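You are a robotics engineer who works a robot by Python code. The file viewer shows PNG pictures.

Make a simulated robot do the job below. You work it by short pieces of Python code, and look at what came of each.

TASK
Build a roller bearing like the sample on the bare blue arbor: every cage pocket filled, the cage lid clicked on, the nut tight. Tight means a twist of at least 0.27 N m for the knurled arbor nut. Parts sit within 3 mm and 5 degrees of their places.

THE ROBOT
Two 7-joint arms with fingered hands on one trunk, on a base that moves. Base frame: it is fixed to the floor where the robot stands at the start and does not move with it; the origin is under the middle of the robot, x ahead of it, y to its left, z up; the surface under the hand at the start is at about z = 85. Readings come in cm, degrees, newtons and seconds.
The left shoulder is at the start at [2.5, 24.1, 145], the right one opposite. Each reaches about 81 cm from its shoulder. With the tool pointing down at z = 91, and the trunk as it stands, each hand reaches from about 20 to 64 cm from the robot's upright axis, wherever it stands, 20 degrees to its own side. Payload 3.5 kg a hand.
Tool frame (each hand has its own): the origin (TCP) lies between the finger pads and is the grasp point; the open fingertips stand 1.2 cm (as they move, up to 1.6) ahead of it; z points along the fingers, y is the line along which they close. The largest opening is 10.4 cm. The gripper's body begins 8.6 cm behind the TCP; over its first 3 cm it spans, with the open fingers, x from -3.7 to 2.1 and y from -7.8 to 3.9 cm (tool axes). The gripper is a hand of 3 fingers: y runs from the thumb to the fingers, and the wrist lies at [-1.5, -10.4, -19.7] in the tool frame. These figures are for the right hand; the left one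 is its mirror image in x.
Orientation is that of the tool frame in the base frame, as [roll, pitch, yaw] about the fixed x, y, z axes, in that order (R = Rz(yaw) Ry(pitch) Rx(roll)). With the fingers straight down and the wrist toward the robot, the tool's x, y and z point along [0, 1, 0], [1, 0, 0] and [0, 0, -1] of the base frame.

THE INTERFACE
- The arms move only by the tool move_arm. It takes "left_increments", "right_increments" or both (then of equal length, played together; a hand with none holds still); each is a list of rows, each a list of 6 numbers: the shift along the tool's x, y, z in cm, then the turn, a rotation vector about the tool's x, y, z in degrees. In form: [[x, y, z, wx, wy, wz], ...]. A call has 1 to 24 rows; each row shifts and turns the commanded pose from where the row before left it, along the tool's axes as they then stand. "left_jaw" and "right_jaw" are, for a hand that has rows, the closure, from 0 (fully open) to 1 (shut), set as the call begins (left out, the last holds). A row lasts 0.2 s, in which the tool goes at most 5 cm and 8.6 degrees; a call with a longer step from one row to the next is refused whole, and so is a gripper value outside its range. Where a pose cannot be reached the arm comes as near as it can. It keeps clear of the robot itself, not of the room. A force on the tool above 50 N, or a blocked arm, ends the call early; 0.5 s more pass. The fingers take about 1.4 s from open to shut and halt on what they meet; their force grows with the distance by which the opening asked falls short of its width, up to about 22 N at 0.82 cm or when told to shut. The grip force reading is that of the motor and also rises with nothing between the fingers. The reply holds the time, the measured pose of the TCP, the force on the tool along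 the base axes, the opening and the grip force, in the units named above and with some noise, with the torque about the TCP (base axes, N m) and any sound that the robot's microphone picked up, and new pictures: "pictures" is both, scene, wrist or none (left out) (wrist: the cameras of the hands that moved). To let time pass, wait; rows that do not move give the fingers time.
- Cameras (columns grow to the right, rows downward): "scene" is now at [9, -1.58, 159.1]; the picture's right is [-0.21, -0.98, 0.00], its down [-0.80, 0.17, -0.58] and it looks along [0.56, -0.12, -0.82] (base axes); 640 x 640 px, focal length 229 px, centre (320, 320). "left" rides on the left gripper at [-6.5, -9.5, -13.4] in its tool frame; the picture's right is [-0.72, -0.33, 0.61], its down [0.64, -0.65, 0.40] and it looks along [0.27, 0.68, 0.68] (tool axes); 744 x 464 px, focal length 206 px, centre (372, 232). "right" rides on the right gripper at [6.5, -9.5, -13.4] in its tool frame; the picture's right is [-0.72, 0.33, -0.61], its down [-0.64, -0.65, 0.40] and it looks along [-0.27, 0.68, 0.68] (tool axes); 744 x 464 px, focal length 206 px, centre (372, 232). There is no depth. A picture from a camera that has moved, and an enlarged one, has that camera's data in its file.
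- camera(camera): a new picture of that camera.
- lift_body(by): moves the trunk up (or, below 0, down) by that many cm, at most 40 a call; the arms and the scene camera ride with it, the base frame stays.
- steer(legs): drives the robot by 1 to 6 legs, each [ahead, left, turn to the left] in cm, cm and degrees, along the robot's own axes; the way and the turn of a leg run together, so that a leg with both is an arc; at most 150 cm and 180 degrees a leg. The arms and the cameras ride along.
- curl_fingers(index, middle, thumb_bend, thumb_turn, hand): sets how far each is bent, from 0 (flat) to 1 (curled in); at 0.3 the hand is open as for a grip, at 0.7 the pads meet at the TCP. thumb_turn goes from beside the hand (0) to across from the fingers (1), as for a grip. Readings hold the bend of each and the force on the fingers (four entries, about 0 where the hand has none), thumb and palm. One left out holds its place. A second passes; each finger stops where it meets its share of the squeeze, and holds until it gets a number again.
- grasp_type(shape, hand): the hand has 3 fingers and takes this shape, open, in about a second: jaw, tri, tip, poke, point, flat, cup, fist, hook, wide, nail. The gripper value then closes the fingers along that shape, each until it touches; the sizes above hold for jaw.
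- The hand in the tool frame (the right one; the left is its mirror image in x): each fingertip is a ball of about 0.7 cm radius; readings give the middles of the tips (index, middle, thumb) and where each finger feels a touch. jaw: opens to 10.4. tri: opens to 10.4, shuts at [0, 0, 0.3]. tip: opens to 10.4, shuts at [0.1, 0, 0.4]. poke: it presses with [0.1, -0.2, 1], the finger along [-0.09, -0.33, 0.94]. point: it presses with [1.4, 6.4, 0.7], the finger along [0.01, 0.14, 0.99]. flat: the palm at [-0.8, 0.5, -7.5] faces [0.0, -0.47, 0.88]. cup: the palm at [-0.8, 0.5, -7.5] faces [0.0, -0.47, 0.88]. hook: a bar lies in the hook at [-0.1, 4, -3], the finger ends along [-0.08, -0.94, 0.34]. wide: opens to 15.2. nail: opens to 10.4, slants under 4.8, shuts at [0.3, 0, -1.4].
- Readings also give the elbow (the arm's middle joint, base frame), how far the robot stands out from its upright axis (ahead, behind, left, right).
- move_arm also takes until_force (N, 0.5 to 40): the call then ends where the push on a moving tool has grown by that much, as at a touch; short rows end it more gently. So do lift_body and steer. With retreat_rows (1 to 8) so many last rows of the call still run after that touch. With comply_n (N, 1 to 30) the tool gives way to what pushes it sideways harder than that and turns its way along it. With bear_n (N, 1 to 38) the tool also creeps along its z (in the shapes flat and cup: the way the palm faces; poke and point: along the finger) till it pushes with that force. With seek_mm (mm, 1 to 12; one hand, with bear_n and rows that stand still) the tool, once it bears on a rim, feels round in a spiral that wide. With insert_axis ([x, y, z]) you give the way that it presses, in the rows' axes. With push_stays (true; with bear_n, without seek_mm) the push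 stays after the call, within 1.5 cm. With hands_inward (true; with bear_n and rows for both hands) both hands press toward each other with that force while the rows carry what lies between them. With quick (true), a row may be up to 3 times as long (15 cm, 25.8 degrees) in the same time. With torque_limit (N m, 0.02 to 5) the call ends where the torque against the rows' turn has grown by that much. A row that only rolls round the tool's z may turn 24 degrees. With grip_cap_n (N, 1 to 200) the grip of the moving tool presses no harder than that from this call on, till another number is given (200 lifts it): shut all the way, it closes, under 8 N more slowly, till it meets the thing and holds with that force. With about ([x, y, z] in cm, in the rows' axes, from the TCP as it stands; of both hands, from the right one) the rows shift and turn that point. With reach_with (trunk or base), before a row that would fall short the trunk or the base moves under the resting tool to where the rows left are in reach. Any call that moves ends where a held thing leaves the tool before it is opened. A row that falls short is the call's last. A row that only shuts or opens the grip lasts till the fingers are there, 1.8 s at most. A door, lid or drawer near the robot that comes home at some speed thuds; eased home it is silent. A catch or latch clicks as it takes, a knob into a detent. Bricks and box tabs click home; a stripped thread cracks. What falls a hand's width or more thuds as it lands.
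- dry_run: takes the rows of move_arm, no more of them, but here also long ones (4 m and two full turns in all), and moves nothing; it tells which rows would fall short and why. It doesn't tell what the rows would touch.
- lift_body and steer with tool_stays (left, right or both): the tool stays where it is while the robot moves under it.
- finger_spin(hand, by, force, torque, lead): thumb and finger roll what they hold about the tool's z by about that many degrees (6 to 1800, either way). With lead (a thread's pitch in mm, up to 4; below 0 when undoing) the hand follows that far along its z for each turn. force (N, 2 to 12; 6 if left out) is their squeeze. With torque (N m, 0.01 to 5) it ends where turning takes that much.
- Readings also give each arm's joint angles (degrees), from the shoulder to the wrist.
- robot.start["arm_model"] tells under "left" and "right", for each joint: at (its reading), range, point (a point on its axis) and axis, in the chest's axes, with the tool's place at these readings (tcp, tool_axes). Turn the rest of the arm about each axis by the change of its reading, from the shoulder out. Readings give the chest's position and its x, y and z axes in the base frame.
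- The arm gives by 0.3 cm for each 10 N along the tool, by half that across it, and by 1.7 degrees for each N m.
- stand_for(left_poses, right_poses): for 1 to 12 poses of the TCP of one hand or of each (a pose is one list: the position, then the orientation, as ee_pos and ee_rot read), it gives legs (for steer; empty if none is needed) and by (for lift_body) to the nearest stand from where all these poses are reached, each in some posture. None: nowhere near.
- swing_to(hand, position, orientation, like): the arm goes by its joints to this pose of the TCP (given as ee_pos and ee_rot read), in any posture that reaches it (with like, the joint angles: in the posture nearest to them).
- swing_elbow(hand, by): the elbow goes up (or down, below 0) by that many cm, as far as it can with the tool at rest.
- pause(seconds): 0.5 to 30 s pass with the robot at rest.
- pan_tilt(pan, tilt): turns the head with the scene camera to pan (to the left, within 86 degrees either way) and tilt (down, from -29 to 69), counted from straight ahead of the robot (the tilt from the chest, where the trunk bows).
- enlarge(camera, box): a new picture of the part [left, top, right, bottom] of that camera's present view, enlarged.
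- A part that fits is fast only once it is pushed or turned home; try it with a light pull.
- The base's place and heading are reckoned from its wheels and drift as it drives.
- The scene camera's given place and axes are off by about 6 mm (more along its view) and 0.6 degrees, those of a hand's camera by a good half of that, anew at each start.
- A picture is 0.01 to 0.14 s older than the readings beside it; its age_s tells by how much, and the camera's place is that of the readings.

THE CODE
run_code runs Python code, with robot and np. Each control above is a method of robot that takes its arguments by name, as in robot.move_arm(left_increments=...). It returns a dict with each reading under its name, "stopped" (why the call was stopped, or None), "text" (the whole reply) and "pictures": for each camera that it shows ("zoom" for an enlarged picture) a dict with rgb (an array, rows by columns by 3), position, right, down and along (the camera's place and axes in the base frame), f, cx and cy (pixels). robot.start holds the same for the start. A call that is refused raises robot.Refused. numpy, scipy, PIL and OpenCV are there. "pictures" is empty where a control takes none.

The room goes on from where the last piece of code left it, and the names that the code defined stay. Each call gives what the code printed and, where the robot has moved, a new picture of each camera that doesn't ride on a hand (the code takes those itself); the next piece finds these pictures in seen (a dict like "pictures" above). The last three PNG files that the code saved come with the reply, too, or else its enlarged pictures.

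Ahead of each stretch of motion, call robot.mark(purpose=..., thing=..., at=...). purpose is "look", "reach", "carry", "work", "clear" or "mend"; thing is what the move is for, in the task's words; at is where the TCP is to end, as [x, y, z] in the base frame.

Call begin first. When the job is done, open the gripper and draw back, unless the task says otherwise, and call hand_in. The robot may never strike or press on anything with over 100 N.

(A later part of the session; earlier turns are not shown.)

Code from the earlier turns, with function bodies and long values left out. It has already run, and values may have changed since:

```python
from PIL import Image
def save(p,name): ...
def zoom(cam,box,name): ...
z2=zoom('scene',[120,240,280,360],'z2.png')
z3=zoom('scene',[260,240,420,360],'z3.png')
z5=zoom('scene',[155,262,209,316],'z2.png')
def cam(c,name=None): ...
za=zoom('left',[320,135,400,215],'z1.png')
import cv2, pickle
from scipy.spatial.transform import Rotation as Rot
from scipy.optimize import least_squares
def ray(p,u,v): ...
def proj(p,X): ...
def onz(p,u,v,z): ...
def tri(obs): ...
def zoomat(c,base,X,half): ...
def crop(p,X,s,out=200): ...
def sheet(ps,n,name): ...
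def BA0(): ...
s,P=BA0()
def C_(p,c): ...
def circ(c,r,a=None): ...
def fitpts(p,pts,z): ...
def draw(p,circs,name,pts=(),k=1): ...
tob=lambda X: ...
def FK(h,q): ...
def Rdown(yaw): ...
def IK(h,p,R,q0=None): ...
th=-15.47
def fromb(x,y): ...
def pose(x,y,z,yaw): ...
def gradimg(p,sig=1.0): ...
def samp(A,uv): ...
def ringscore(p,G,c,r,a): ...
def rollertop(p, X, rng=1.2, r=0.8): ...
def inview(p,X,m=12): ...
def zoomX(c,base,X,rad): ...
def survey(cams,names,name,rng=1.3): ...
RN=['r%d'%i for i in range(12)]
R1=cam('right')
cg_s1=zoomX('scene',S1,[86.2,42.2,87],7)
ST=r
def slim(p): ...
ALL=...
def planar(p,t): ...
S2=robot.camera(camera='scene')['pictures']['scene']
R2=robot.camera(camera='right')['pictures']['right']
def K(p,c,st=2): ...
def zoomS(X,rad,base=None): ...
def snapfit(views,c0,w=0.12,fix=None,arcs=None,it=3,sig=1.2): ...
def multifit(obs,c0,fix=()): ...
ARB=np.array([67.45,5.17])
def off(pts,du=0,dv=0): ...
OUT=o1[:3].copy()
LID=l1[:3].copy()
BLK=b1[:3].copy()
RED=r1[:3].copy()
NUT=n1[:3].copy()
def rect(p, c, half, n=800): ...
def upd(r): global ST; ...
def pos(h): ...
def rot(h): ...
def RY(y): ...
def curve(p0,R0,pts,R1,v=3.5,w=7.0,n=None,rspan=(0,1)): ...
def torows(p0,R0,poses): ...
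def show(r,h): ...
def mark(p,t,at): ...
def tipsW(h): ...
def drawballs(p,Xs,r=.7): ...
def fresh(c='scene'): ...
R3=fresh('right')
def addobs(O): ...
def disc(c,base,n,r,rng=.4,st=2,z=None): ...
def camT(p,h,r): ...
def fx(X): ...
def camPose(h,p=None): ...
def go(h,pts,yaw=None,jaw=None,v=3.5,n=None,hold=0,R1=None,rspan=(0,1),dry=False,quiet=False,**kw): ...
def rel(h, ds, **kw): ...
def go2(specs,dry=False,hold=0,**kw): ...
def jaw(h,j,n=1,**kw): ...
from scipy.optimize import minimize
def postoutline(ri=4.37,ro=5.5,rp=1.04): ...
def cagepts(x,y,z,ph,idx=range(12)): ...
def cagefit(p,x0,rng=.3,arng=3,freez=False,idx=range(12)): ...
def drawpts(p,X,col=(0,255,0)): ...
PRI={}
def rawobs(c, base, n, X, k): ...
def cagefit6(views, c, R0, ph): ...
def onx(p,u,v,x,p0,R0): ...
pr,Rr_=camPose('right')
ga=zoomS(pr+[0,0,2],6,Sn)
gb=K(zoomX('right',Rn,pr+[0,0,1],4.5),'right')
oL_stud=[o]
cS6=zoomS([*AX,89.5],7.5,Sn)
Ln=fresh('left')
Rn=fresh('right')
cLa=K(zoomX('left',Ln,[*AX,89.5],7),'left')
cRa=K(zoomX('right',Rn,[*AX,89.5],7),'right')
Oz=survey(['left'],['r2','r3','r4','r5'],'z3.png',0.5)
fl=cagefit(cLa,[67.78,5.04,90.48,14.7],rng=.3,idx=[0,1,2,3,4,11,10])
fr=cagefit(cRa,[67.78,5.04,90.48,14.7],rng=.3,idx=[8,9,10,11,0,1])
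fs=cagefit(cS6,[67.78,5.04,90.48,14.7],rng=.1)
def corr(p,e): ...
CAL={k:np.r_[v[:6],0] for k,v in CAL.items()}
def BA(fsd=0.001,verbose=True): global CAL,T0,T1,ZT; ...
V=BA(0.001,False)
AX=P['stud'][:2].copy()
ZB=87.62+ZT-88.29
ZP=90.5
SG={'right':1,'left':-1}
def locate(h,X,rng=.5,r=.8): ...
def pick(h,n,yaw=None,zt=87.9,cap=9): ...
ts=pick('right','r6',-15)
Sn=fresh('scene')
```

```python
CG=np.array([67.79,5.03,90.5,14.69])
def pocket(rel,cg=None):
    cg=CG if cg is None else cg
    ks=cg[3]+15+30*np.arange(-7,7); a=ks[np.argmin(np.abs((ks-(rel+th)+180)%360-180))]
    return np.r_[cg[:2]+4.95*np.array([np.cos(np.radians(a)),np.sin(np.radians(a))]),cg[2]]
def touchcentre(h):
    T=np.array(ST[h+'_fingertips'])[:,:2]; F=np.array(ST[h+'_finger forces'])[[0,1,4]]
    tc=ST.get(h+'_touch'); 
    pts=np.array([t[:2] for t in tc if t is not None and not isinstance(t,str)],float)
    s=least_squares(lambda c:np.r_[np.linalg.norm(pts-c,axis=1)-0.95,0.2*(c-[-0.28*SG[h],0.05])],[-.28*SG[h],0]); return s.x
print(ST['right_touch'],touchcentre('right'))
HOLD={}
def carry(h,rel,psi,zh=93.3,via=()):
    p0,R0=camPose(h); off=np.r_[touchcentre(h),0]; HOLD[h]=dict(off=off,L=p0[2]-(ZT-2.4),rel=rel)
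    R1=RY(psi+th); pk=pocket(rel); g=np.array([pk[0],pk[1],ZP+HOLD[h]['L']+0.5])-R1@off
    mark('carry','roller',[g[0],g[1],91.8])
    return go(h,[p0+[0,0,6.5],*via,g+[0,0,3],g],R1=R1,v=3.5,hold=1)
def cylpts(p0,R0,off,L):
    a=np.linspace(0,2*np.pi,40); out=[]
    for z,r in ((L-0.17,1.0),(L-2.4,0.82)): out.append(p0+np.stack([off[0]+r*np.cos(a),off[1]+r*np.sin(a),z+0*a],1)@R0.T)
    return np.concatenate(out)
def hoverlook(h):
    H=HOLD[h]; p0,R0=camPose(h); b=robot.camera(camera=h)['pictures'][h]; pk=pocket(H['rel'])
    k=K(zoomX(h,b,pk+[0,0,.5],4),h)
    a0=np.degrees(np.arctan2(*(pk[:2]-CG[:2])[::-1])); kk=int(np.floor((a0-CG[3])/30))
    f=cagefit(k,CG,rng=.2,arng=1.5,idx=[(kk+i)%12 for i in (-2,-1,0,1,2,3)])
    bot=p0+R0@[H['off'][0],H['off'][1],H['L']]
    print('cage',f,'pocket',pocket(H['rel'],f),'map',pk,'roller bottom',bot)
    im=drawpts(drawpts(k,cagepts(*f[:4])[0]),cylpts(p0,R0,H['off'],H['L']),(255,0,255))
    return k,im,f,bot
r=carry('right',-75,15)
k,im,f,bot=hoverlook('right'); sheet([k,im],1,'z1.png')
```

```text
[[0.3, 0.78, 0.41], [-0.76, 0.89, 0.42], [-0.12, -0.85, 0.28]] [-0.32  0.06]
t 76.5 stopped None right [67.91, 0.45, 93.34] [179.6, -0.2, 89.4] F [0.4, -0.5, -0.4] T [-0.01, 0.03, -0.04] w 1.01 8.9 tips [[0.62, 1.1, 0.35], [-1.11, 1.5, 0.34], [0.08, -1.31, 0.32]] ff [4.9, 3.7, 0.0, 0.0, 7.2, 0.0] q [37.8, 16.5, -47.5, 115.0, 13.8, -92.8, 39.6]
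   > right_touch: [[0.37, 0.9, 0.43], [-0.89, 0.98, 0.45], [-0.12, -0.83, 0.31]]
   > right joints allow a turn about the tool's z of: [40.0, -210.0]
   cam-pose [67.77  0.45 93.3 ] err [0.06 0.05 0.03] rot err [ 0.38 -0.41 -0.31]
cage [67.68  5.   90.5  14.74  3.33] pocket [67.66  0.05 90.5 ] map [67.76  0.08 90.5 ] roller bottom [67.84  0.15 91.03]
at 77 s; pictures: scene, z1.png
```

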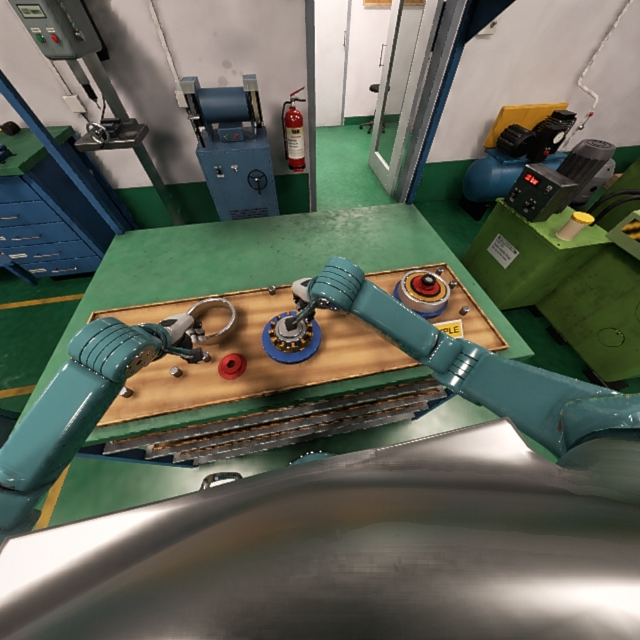

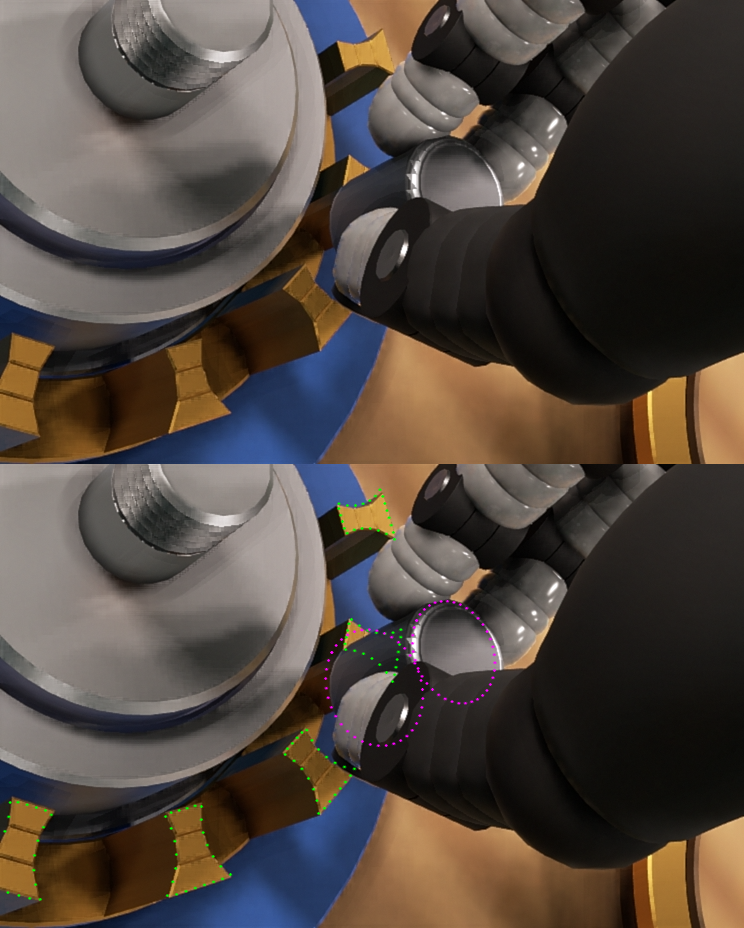

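```python
def rollermodel(h,x,L):
    s=SG[h]; pts=[];tan=[]
    def add(r,z,a,vert=False):
        a=np.radians(a); c=np.array([x[0]+x[2]*(z-L)/2.4,x[1]+x[3]*(z-L)/2.4])
        pts.append([c[0]+s*r*np.cos(a),c[1]+r*np.sin(a),z]); tan.append([0,0,1] if vert else [-s*np.sin(a),np.cos(a),0])
    for a in np.linspace(-10,190,24): add(.82,L-2.4,a)
    for a in np.linspace(45,190,14): add(1.0,L-2.4+.17,a)
    for a in np.linspace(-35,32,14): add(1.0,L-.17,a)
    for z in np.linspace(L-2.1,L-.3,14): add(1.0,z,36,True)
    return np.array(pts),np.array(tan)
def rollerfit(h,k,p0,R0,off,L,tilt=True):
    G=gradimg(k,1.5)
    def sc(x):
        X,T=rollermodel(h,x,L); X=p0+X@R0.T; T=T@R0.T; uv=proj(k,X); t=proj(k,X+1e-3*T)-uv; t/=np.linalg.norm(t,axis=1,keepdims=True)
        g=samp(G[0],uv)*t[:,1:]-samp(G[1],uv)*t[:,:1]; return np.sqrt(np.linalg.norm(g,axis=1)+1e-6).mean()-3*(x[2]**2+x[3]**2)
    g=np.arange(-.3,.31,.03); b=max((sc([off[0]+a,off[1]+c,0,0]),a,c) for a in g for c in g)
    x0=np.array([off[0]+b[1],off[1]+b[2],0,0]); M=np.array([1,1,1.*tilt,1.*tilt])
    s=minimize(lambda d:-sc(x0+d*M),np.zeros(4),method='Nelder-Mead',options=dict(initial_simplex=np.r_[np.zeros((1,4)),np.eye(4)*.04],xatol=2e-3,fatol=1e-4))
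    x=x0+s.x*M; return x,-s.fun,p0+rollermodel(h,x,L)[0]@R0.T
p0,R0=camPose('right'); H=HOLD['right']
x,S,X=rollerfit('right',k,p0,R0,H['off'],H['L']); print(x,S,p0+R0@[x[0],x[1],H['L']],touchcentre('right'))
save(crop(drawpts(k,X,(255,0,255)),p0+R0@[0,0,1],150,600),'z1.png')
```

```text
[-0.44 -0.05  0.   -0.05] 3.4183928155777203 [67.73  0.03 91.03] [-0.29  0.17]
at 77 s; pictures: z1.png
```

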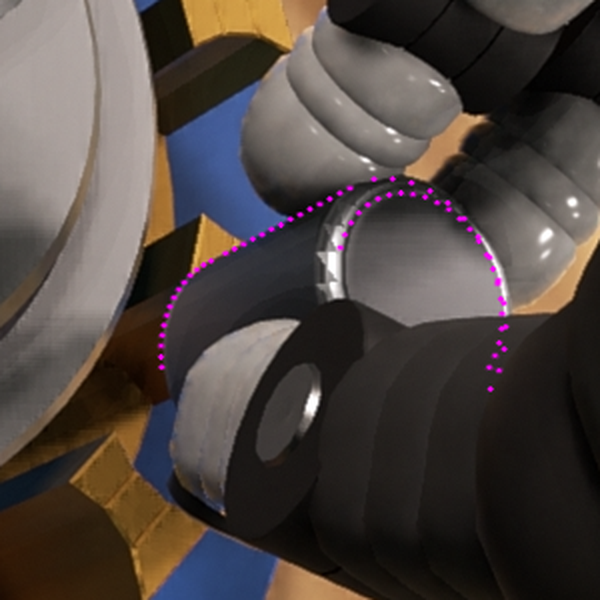

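```python
r=rel('right',[[-.09,0,-.25],[0,0,-.3],[0,0,-.3],[0,0,-.3],[0,0,-.3],[0,0,-.1]],until_force=4)
b=fresh('right'); k=K(zoomX('right',b,pocket(-75)+[0,0,.5],4),'right'); save(k,'z1.png')
```

```text
t 78.0 stopped None right [67.8, 0.37, 91.81] [179.5, -0.2, 89.3] F [-0.9, 0.0, 1.9] T [0.01, 0.04, 0.02] w 1.35 6.3 tips [[0.62, 1.1, 0.35], [-1.07, 1.45, 0.28], [0.03, -1.4, 0.3]] ff [4.1, 2.8, 0.0, 0.0, 7.5, 0.0] q [36.2, 17.1, -48.1, 113.9, 12.6, -90.0, 39.7]
   > right_touch: [[0.28, 0.77, 0.4], [-0.9, 0.93, 0.25], [-0.18, -0.96, 0.48]]
   > right joints allow a turn about the tool's z of: [50.0, -210.0]
   cam-pose [67.66  0.55 91.77]
at 78 s; pictures: scene, z1.png
```

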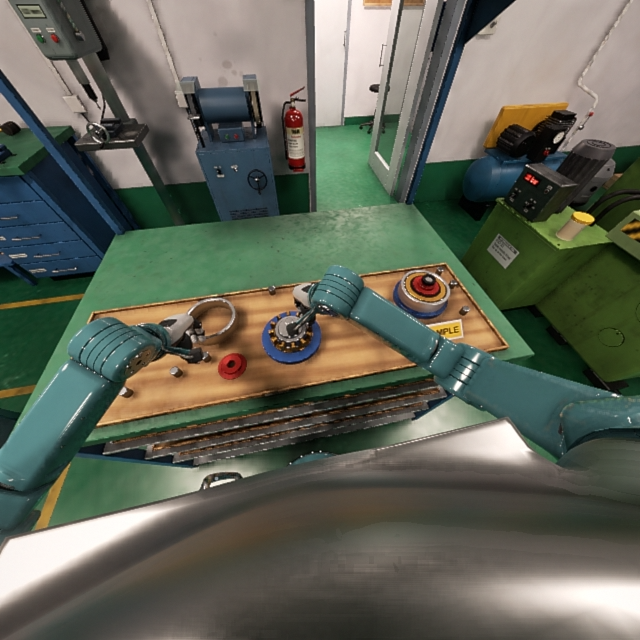

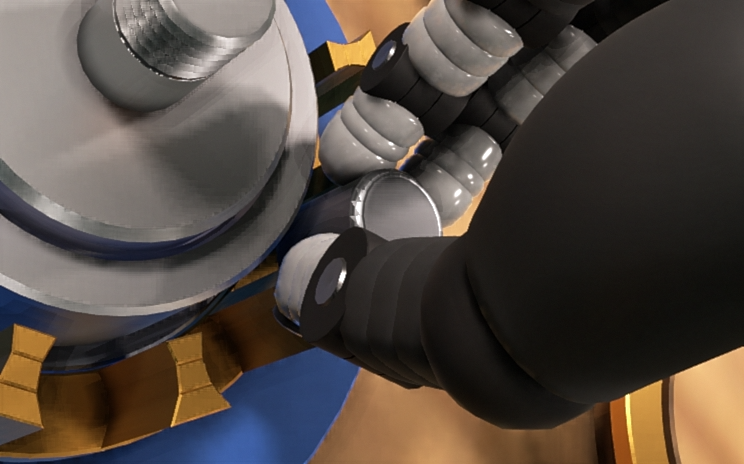

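```python
mark('clear','roller',camPose('right')[0])
r=jaw('right',0.68)
b=fresh('right'); k=K(zoomX('right',b,pocket(-75)+[0,0,.5],4),'right'); 
pk=pocket(-75); Y,S=rollertop(k,[pk[0],pk[1],ZB+3.0],.4); print(Y-pk,S); _=draw(k,[[*Y,.8]],'z1.png')
```

```text
t 79.3 stopped None right [67.76, 0.42, 91.63] [179.6, -0.2, 89.3] F [1.0, -0.8, 1.0] T [-0.02, 0.03, 0.01] w 3.46 0.1 tips [[0.53, 2.35, 0.39], [-1.13, 2.51, 0.3], [0.08, -2.4, 0.27]] ff [0.0, 0.0, 0.0, 0.0, 0.1, 0.1] q [36.1, 17.1, -48.2, 113.8, 12.6, -89.9, 39.7]
   > right joints allow a turn about the tool's z of: [50.0, -210.0]
[ 0.01  0.01 -0.08] 2.4923677
at 79 s; pictures: scene, z1.png
```

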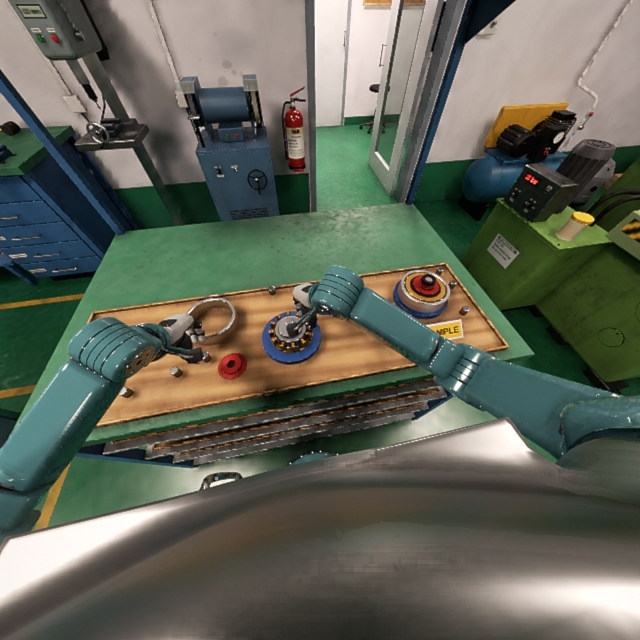

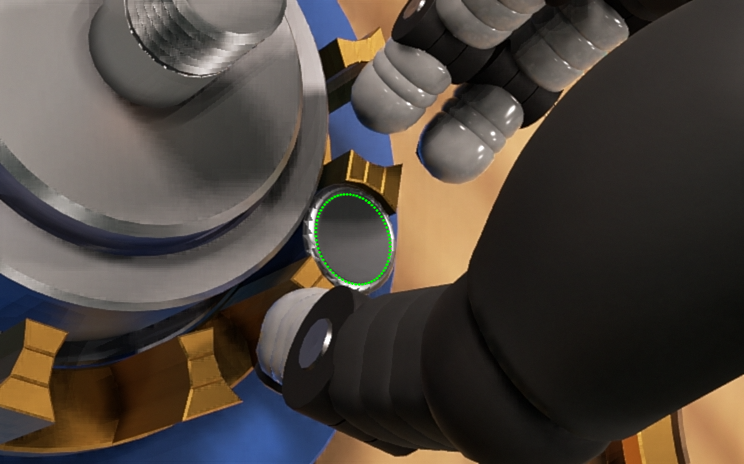

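```python
g1=K(z3,'scene',0); g2=K(R3,'right'); sg=zoomS([52,-33,87],14,S2); save(sg,'z1.png')
sg2=K(R1,'right',1); save(crop(K(R2,'right'),[52,-33,87],70,640),'z2.png'); sg2=crop(K(R2,'right'),[52,-33,87],70,640)
print({n:P[n] for n in RN})
```

```text
{'r0': array([93.52, 51.  , 88.09]), 'r1': array([90.11, 52.27, 88.09]), 'r2': array([70.97, 44.56, 88.09]), 'r3': array([70.87, 33.66, 88.09]), 'r4': array([71.67, 26.6 , 88.09]), 'r5': array([85.24,  4.17, 88.09]), 'r6': array([ 63.46, -17.45,  88.09]), 'r7': array([ 50.99, -21.65,  88.09]), 'r8': array([ 48.14, -25.17,  88.09]), 'r9': array([ 68.47, -47.48,  88.09]), 'r10': array([ 62.22, -46.96,  88.09]), 'r11': array([ 53.02, -42.32,  88.09])}
at 79 s; pictures: z1.png, z2.png
```

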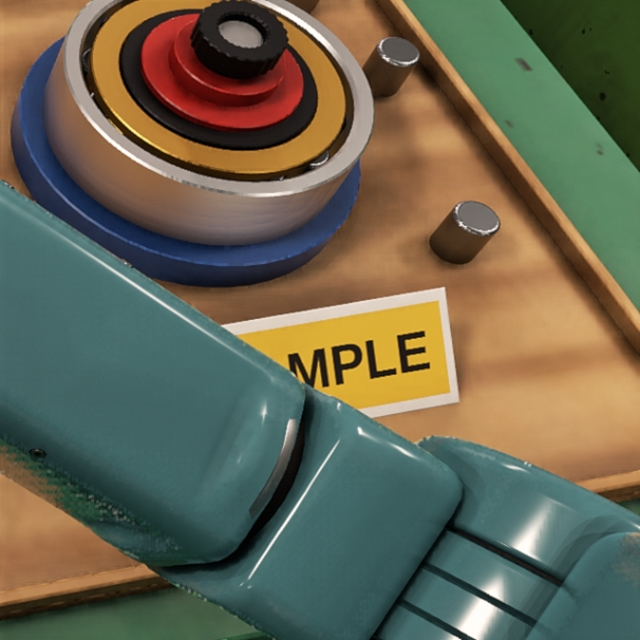

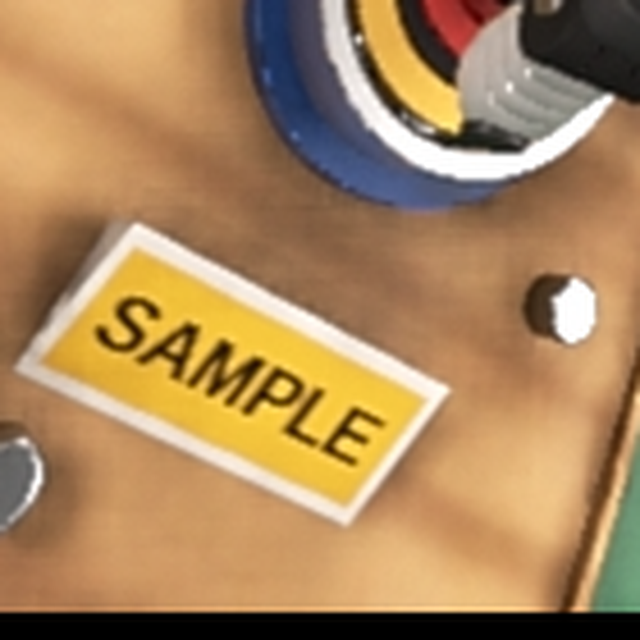

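```python
SIGN=[]
for a,b in [((388,401),(138,223)),((516,406),(450,390)),((514,459),(347,526)),((385,451),(16,369))]:
    X,e=tri([(g1,*a),(sg2,*b)]); print(X,e); SIGN.append(X)
SIGN=np.array(SIGN)
TR=[onz(K(z2,'scene',0),6,438,86.5),onz(K(z2,'scene',0),167,198,86.5),onz(g1,578,246,86.5),onz(g1,627,511,86.5)]
def planview(items,name):
    k=10; im=np.full((700,1300,3),255,np.uint8)
    f=lambda X:(int((65-X[1])*k),int((105-X[0])*k))
    cv2.polylines(im,[np.array([f(x) for x in TR])],True,(150,100,0),2); cv2.polylines(im,[np.array([f(x) for x in SIGN])],True,(200,200,0),2)
    for X,r in [(fx([*ARB,0]),7.8),(fx([62.91,-34.56,0]),7.8),(fx([62.91,-34.56,0]),6.75),(fx(OUT),6.75),(fx(LID),5.55),(fx(BLK),4.27),(fx(RED),3.5),(fx(NUT),1.9)]: cv2.circle(im,f(X),int(r*k),(0,0,0),1)
    for n in RN: cv2.circle(im,f(P[n]),k,(90,90,90),-1); cv2.putText(im,n,f(P[n]+[1.5,-1,0]),0,.4,(0,0,255),1)
    for h,X,psi,op in items:
        R=RY(psi)
        for t,r in [((.82*SG[h],op,0),.75),((-.84*SG[h],op,0),.75),((.26*SG[h],-op,0),.9),((.82*SG[h],op+.9,0),.85),((-.84*SG[h],op+1.2,0),.85),((.26*SG[h],-op-.7,0),1.05)]: cv2.circle(im,f(np.asarray(X)+R@t),int(r*k),(255,0,0),1)
    Image.fromarray(im).save(name)
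PY={'r7':0,'r8':20,'r9':-45,'r10':-30,'r11':-25,'r4':-45,'r3':-35,'r2':-20,'r1':25,'r0':25,'r5':-45}
planview([('right' if int(n[1:])>5 else 'left',P[n],PY[n],2.4) for n in PY],'z1.png')
```

```text
[ 54.   -25.93  88.29] [0.02, 0.02]
[ 50.68 -37.36  88.71] [0.01, 0.01]
[ 46.84 -36.35  85.63] [0.07, 0.07]
[ 50.2  -24.77  85.69] [0.02, 0.02]
at 79 s; pictures: z1.png
```

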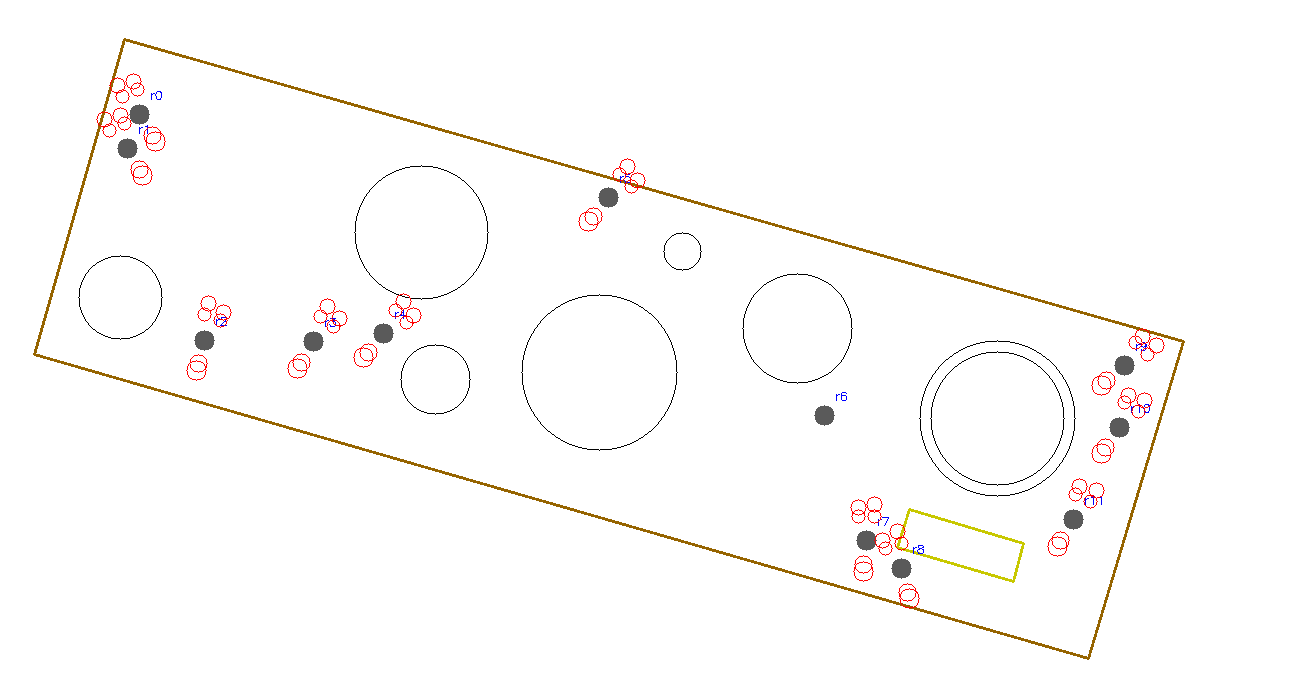

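```python
print('DIP',Rr_.T@(tri([(ga,193,243),(gb,373,68)])[0]-pr),'PIP',onx(ga,197,130,1.65,pr,Rr_))
print('lip corner',tri([(K(z5,'scene',0),80,88),(K(za,'left',0),204,175),(K(cg_s1,'scene',1),111,200)]),tri([(K(z5,'scene',0),92,97),(K(za,'left',0),211,181),(K(cg_s1,'scene',1),119,207)]))
PY.update(r4=-62,r8=45,r1=30,r0=20,r9=-50)
planview([('right' if int(n[1:])>5 else 'left',P[n],PY[n],2.3) for n in PY],'z1.png')
for n in ['r7','r8','r9','r10','r11']: print(n,robot.stand_for(right_poses=[[*map(float,P[n][:2]),z,180,0,90+PY[n]] for z in (87.9,95)])['text'].replace('\n',' '))
for n in ['r0','r1','r4','r5']: print(n,robot.stand_for(left_poses=[[*map(float,P[n][:2]),z,180,0,90+PY[n]] for z in (87.9,95)])['text'].replace('\n',' '))
```

```text
DIP [ 1.77  2.77 -1.66] PIP [ 1.65  3.9  -3.54]
lip corner (array([100.98,  52.51,  86.67]), [0.08, 0.06, 0.1]) (array([100.96,  52.45,  86.04]), [0.1, 0.01, 0.1])
r7 legs: [] by: 0.0
r8 legs: [] by: 0.0
r9 legs: [] by: -20.0
r10 legs: [] by: -10.0
r11 legs: [] by: 0.0
r0 legs: [] by: -10.0
r1 legs: [] by: -10.0
r4 legs: [] by: 0.0
r5 legs: [] by: -20.0
at 79 s; pictures: scene, z1.png
```

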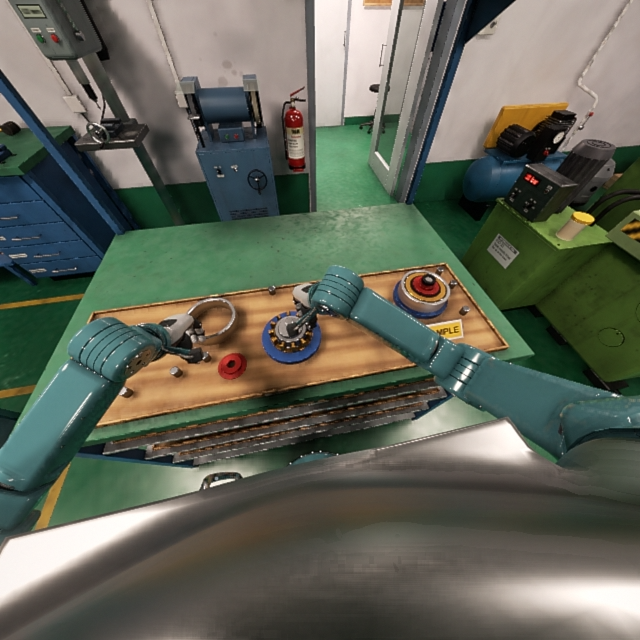

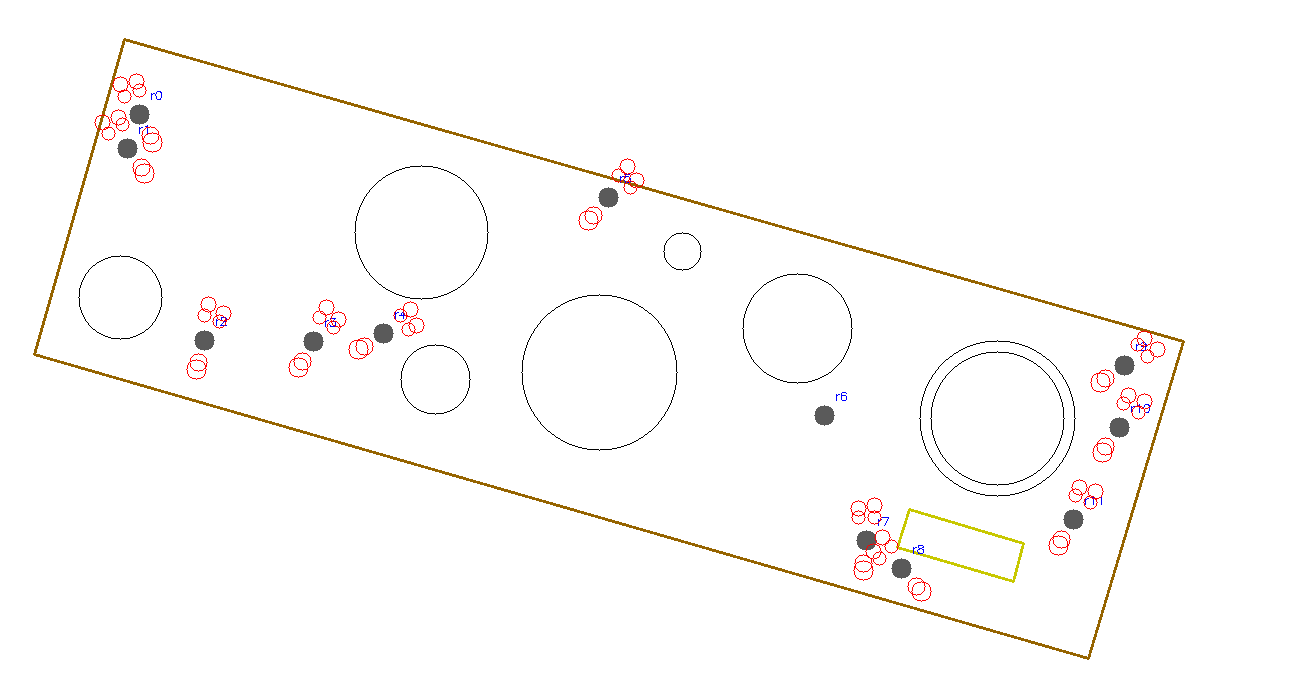

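```python
def chestT():
    return np.array(ST['chest position']),np.array(ST['chest axes']).T
def ikw(h,p,R):
    c,A=chestT(); return IK(h,A.T@(np.asarray(p,float)-c),A.T@R,np.array(ST[h+'_joint angles']))
def dry(h,poses):
    p0,R0=camPose(h); rows=torows(p0,R0,[(np.asarray(p,float),R) for p,R in poses]); return robot.dry_run(**{h+'_increments':rows})['text']
for n in ['r7','r8','r9','r10','r11','r0','r1','r5']:
    h='right' if int(n[1:])>5 else 'left'; p0,R0=camPose(h)
    print(n,[ (np.round(q),round(e,2)) for q,e in [ikw(h,[*P[n][:2],z],RY(PY[n])) for z in (87.9,95)]])
    print('   ',dry(h,[(p0+[0,0,5],R0),([*P[n][:2],97],RY(PY[n])),([*P[n][:2],87.9],RY(PY[n]))]).split('fingertips')[0])
```

```text
r7 [(array([-16.,  46.,   4., 132.,  37., -65.,  13.]), np.float64(0.0)), (array([ -8.,  37.,  15., 140.,  43., -87.,   7.]), np.float64(0.0))]
    every row is in reach
right 
r8 [(array([ -6.,  33.,  21., 114.,  71., -91., -57.]), np.float64(0.0)), (array([   2.,   33.,   27.,  121.,   74., -105.,  -48.]), np.float64(0.0))]
    every row is in reach
right 
r9 [(array([ 44.,  42., -24.,  62.,  25., -62.,  37.]), np.float64(0.0)), (array([ 47.,  44., -20.,  70.,  27., -73.,  35.]), np.float64(0.0))]
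    every row is in reach
right 
r10 [(array([ 26.,  51., -12.,  77.,  44., -57.,  14.]), np.float64(0.0)), (array([ 29.,  53.,  -5.,  84.,  44., -69.,  13.]), np.float64(0.0))]
    every row is in reach
right 
r11 [(array([ -2.,  43.,  19., 101.,  42., -67.,   4.]), np.float64(0.0)), (array([  5.,  41.,  26., 108.,  42., -83.,   2.]), np.float64(0.0))]
    every row is in reach
right 
r0 [(array([ 38.,  41., -18.,  70.,  22., -66.,  38.]), np.float64(0.0)), (array([ 42.,  44., -15.,  78.,  25., -77.,  37.]), np.float64(0.0))]
    every row is in reach
left 
r1 [(array([ 31.,  43., -14.,  81.,  17., -74.,  51.]), np.float64(0.0)), (array([ 35.,  46., -12.,  87.,  21., -85.,  48.]), np.float64(0.0))]
    every row is in reach
left 
r5 [(array([ 56.,   5., -47.,  60.,  33., -59.,   8.]), np.float64(0.0)), (array([ 63.,   9., -51.,  69.,  39., -68.,  14.]), np.float64(0.0))]
    every row is in reach
left
at 79 s; pictures: scene
```

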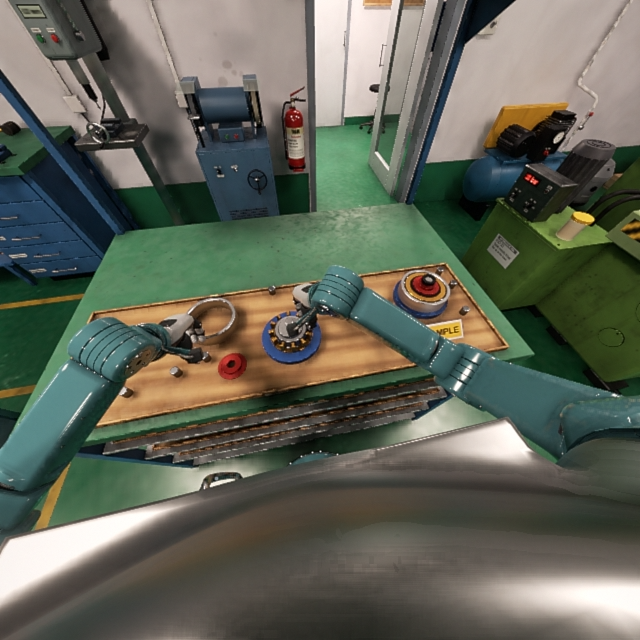

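```python
JO={'right':0.68,'left':0.775}
def hoverspec(h,n,via=(),zh=90.6,up=5.5):
    p0,R0=camPose(h); R1=RY(PY[n]); g=np.array([*P[n][:2],zh])-R1@[-0.26*SG[h],0.08,0]
    return dict(pts=[p0+[0,0,up],*via,g+[0,0,6],g],R1=R1,jaw=JO[h],rspan=(0.1,0.92))
pl,_=camPose('left'); R1=RY(PY['r4']); gl=np.array([*P['r4'][:2],90.7])-R1@[0.26,0.08,0]
mark('reach','roller',[gl[0],gl[1],87.9])
sp={'right':hoverspec('right','r7'),'left':dict(pts=[gl],R1=R1,jaw=JO['left'])}
go2(sp,dry=True)
r=go2(sp)
ts=pick('left','r4'); sheet(ts,2,'z1.png')
```

```text
13 every row is in reach
left fingertips at the last pose, as now bent (base frame): [[72.4, 23.8, 90.4], [73.9, 24.6, 90.4], [70.3, 29.0, 90.5]]
right fingertips at the last pose, as now bent (base frame): [[53.3, -21.0, 90.4], [53.4, -22.7, 90.5], [48.5, -21.6, 90.5]]
t 82.4 stopped None right [51.02, -21.57, 90.73] [-180.0, 0.3, 89.9] F [-0.2, -0.2, 0.8] T [-0.05, 0.02, 0.01] w 3.46 0.2 tips [[0.53, 2.35, 0.39], [-1.11, 2.39, 0.33], [-0.02, -2.56, 0.32]] ff [0.0, 0.0, 0.0, 0.1, 0.0, 0.1] q [-16.4, 62.7, 0.2, 135.9, 38.7, -59.4, 28.6]
   > left joints allow a turn about the tool's z of: [190.0, -110.0]
   > right joints allow a turn about the tool's z of: [90.0, -220.0]
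   cam-pose [ 50.85 -21.6   90.71] err [-0.06 -0.21  0.11] rot err [-0.23 -0.01 -0.23]
t 82.4 stopped None left [71.63, 26.34, 90.73] [180.0, -0.1, 28.0] F [-0.4, 0.1, -0.1] T [0.01, -0.02, -0.03] w 3.44 0.0 tips [[-0.63, 2.36, 0.47], [1.03, 2.43, 0.35], [0.03, -2.51, 0.29]] ff [0.1, 0.0, 0.0, 0.0, 0.0, 0.0] q [25.4, 50.2, -30.9, 118.0, 57.5, -65.4, -5.2]
   > left joints allow a turn about the tool's z of: [190.0, -110.0]
   > right joints allow a turn about the tool's z of: [90.0, -220.0]
   cam-pose [71.67 26.63 90.65] err [ 0.27  0.08 -0.05] rot err [ 0.12 -0.08  0.13]
seen r4 [-0.1   0.11  0.  ] 3.57
   cam-pose [71.1  26.56 87.95] err [-0.23 -0.07  0.05] rot err [-0.   -0.14 -0.08]
t 84.9 stopped None left [71.33, 26.47, 88.04] [180.0, -0.1, 28.0] F [-0.8, -0.1, 0.4] T [0.03, 0.01, -0.01] w 1.37 6.3 tips [[-0.58, 1.14, 0.33], [1.1, 1.53, 0.37], [0.01, -1.46, 0.29]] ff [2.4, 2.7, 0.0, 0.0, 4.7, 0.0] q [22.5, 49.4, -32.1, 116.0, 55.2, -61.7, -6.8]
   > left_touch: [[-0.23, 0.91, 0.39], [0.88, 0.95, 0.37], [0.13, -0.78, 0.36]]
   > left joints allow a turn about the tool's z of: [190.0, -120.0]
in hand [ 0.34  0.29 -0.16] 1.02 moved [-0.01 -0.25  0.  ]
at 85 s; pictures: scene, z1.png
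```

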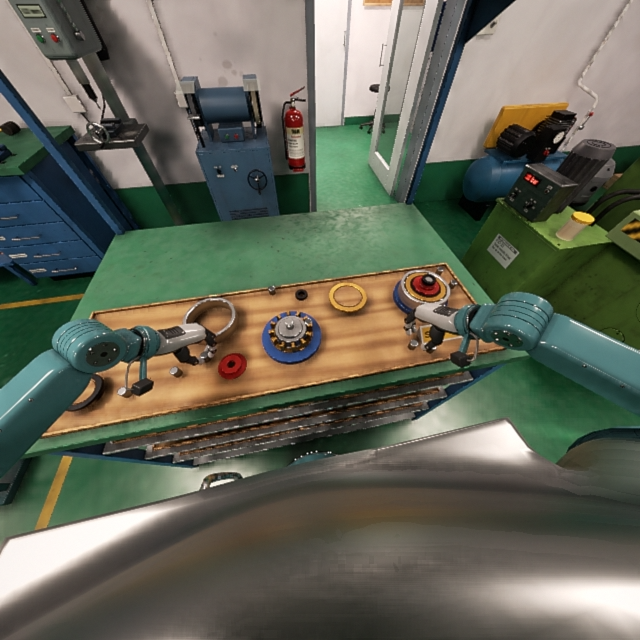

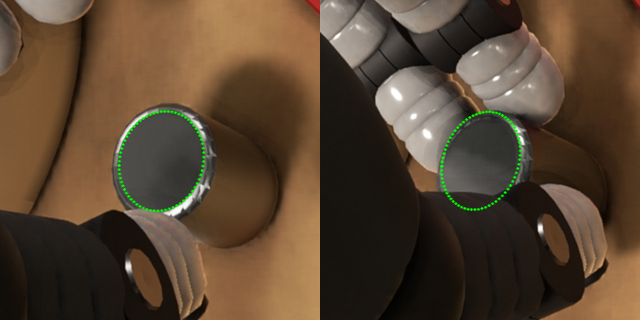

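```python
def cagenow(name=None):
    global CG
    Sn=fresh('scene'); k=zoomS([*AX,89.5],7.5,Sn); f=cagefit(k,CG,rng=.1,arng=3); print('cage by scene',f)
    if name: save(drawpts(k,cagepts(*f[:4])[0]),name)
    return f,k
f,_=cagenow(); 
if f[4]>4: CG=f[:4].copy()
def hoverlook(h):
    H=HOLD[h]; b=robot.camera(camera=h)['pictures'][h]; p0,R0=camPose(h,b); pk=pocket(H['rel'])
    k=K(zoomX(h,b,pk+[0,0,.5],4.5),h)
    # posts that are not hidden by the hand
    idx=[]
    for i in range(12):
        X=cagepts(*CG,[i])[0].mean(0); t=R0.T@(X-p0); d=np.array([6.5*SG[h],-9.5,-13.4])-t; q=t+d*((0.3-t[2])/d[2])   # sight line at tip height
        u,v=proj(k,X); 
        hid=(q[0]*SG[h]<1.3 and -3.5<q[1]<3) or (q[0]*SG[h]<0.5)
        if 15<u<729 and 15<v<449 and not hid: idx.append(i)
    f=cagefit(k,CG,rng=.2,arng=1.5,idx=idx) if len(idx)>=2 else np.r_[CG,0]
    x,S,X=rollerfit(h,k,p0,R0,touchcentre(h),H['L'])
    bot=p0+R0@[x[0],x[1],H['L']]; tc=touchcentre(h); bt=p0+R0@[tc[0],tc[1],H['L']]
    dv=pocket(H['rel'],f)-bot; dm=pk-bt
    print('posts',idx,'cage',f,'roller',x,round(S,2),'touch',tc,'| by sight',dv,'by map',dm)
    im=drawpts(drawpts(k,cagepts(*f[:4],idx)[0]),X,(255,0,255)) if idx else k
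    return im,dv,dm,f,S
r=carry('left',-165,-70)
im,dv,dm,f,S=hoverlook('left'); save(im,'z1.png')
```

```text
cage by scene [67.76  5.04 90.5  14.56  5.94]
t 86.6 stopped stopped in row 7 (left hand): the held thing left the tool; the commanded pose is now the measured one left [68.31, 19.32, 94.8] [-179.9, 0.2, 18.0] F [0.1, 0.1, 0.4] T [-0.01, 0.0, -0.02] w 0.18 0.1 tips [[-0.63, 0.85, 0.42], [1.1, 0.82, 0.37], [0.01, -0.77, 0.26]] ff [0.0, 0.2, 0.1, 0.0, 0.0, 0.0] q [36.2, 40.9, -37.9, 121.8, 57.6, -76.1, -3.0]
   > left joints allow a turn about the tool's z of: [190.0, -70.0]
   > stopped in row 7 (left hand): the held thing left the tool; the commanded pose is now the measured one
   cam-pose [68.41 19.5  94.83] err [ 5.96 14.3   1.59] rot err [ 0.01  0.07 13.54]
Traceback (most recent call last):
  File "code72", line 27, in <module>
    im,dv,dm,f,S=hoverlook('left'); save(im,'z1.png')
                 ~~~~~~~~~^^^^^^^^
  File "code72", line 20, in hoverlook
    x,S,X=rollerfit(h,k,p0,R0,touchcentre(h),H['L'])
                              ~~~~~~~~~~~^^^
  File "code63", line 10, in touchcentre
    pts=np.array([t[:2] for t in tc if t is not None and not isinstance(t,str)],float)
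                                 ^^
TypeError: 'NoneType' object is not iterable
at 87 s; pictures: scene, 448_zoom.png, 454_zoom.png
```

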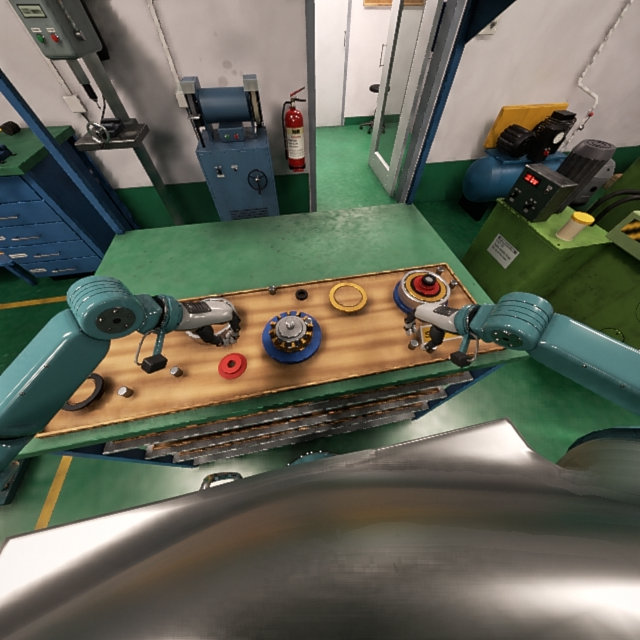

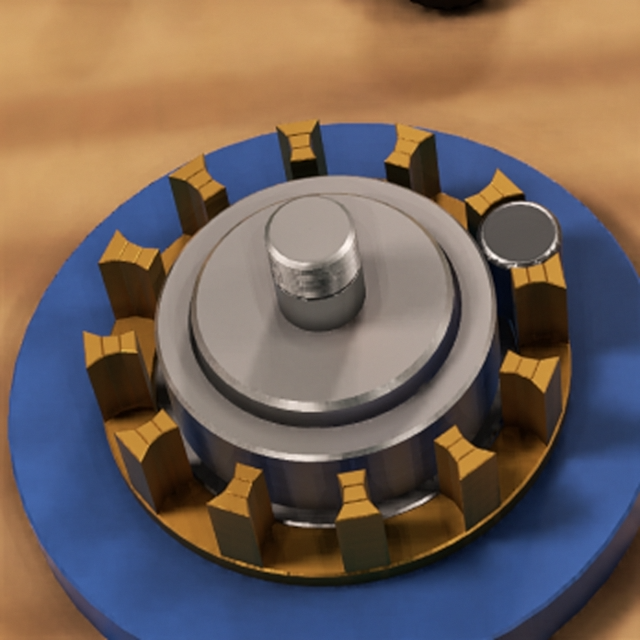

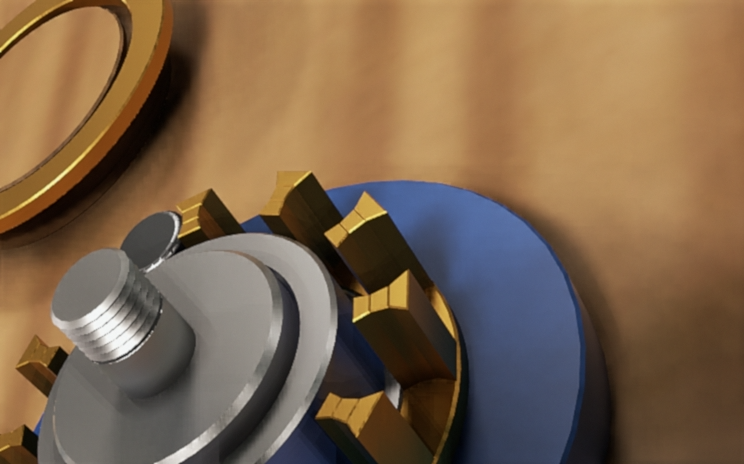

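```python
print(r['text'][-600:])
Sn=fresh('scene'); Ln=fresh('left'); save(Ln,'l.png'); save(zoomS([72,27,87],22,Sn),'z1.png'); Rn=fresh('right'); save(Rn,'r.png')
```

```text
39], [-1.11, 2.39, 0.33], [-0.02, -2.56, 0.32]]
right_joint angles: [-16.5, 62.9, 0.2, 135.8, 39.1, -59.0, 28.1]
right_elbow: [14.41, -32.48, 110.64]
left joints allow a turn about the tool's z of: [190.0, -70.0]
trunk travel left (down, up): [-34.2, 41.2]
robot x, y, heading: [24.75, 17.43, -15.4]
stands out: [45.9, 24.0, 50.0, 58.6]
chest position: [28.15, 16.66, 124.88]
chest axes: [[0.96, -0.2628, -0.0963], [0.264, 0.9645, -0.0002], [0.0929, -0.0252, 0.9954]]
head pan, tilt: [-12.1, 54.8]
stopped in row 7 (left hand): the held thing left the tool; the commanded pose is now the measured one
at 87 s; pictures: l.png, z1.png, r.png
```

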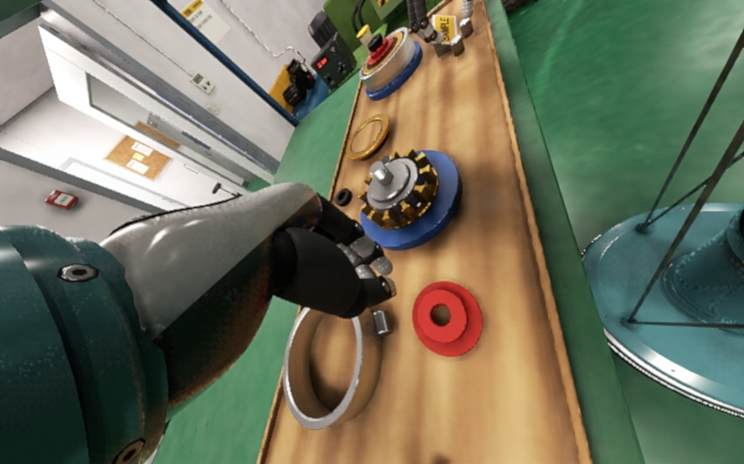

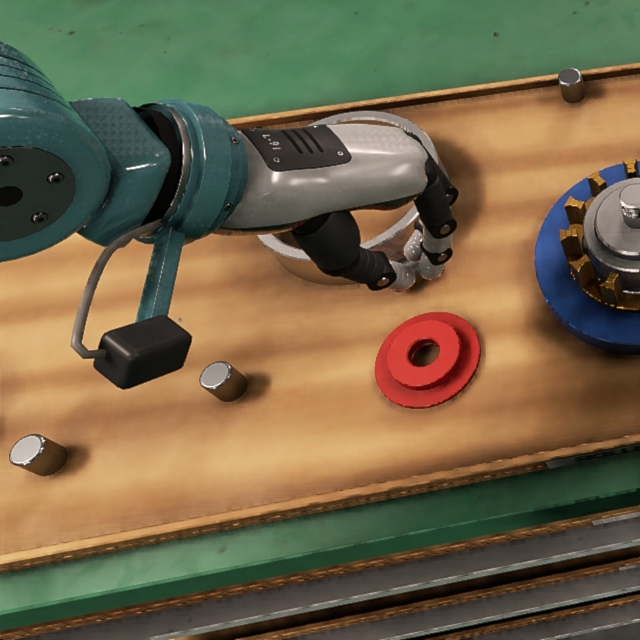

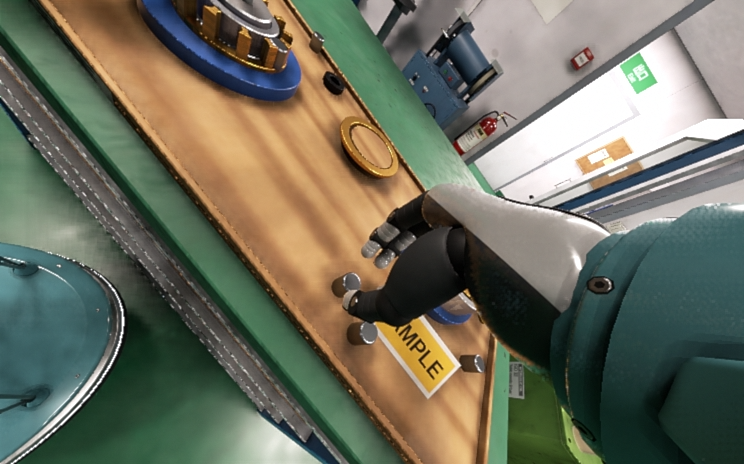

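```python
Ln=fresh('left'); X0=onz(K(Ln,'left'),381,322,86.7); print(X0)
k=K(zoomX('left',Ln,X0,5),'left'); save(k,'z1.png'); kfall=k
save(rect(k,X0,5,600),'z2.png'); save(zoomS(X0,8,Sn),'z3.png')
```

```text
[74.25 20.76 86.7 ]
at 87 s; pictures: z1.png, z2.png, z3.png
```

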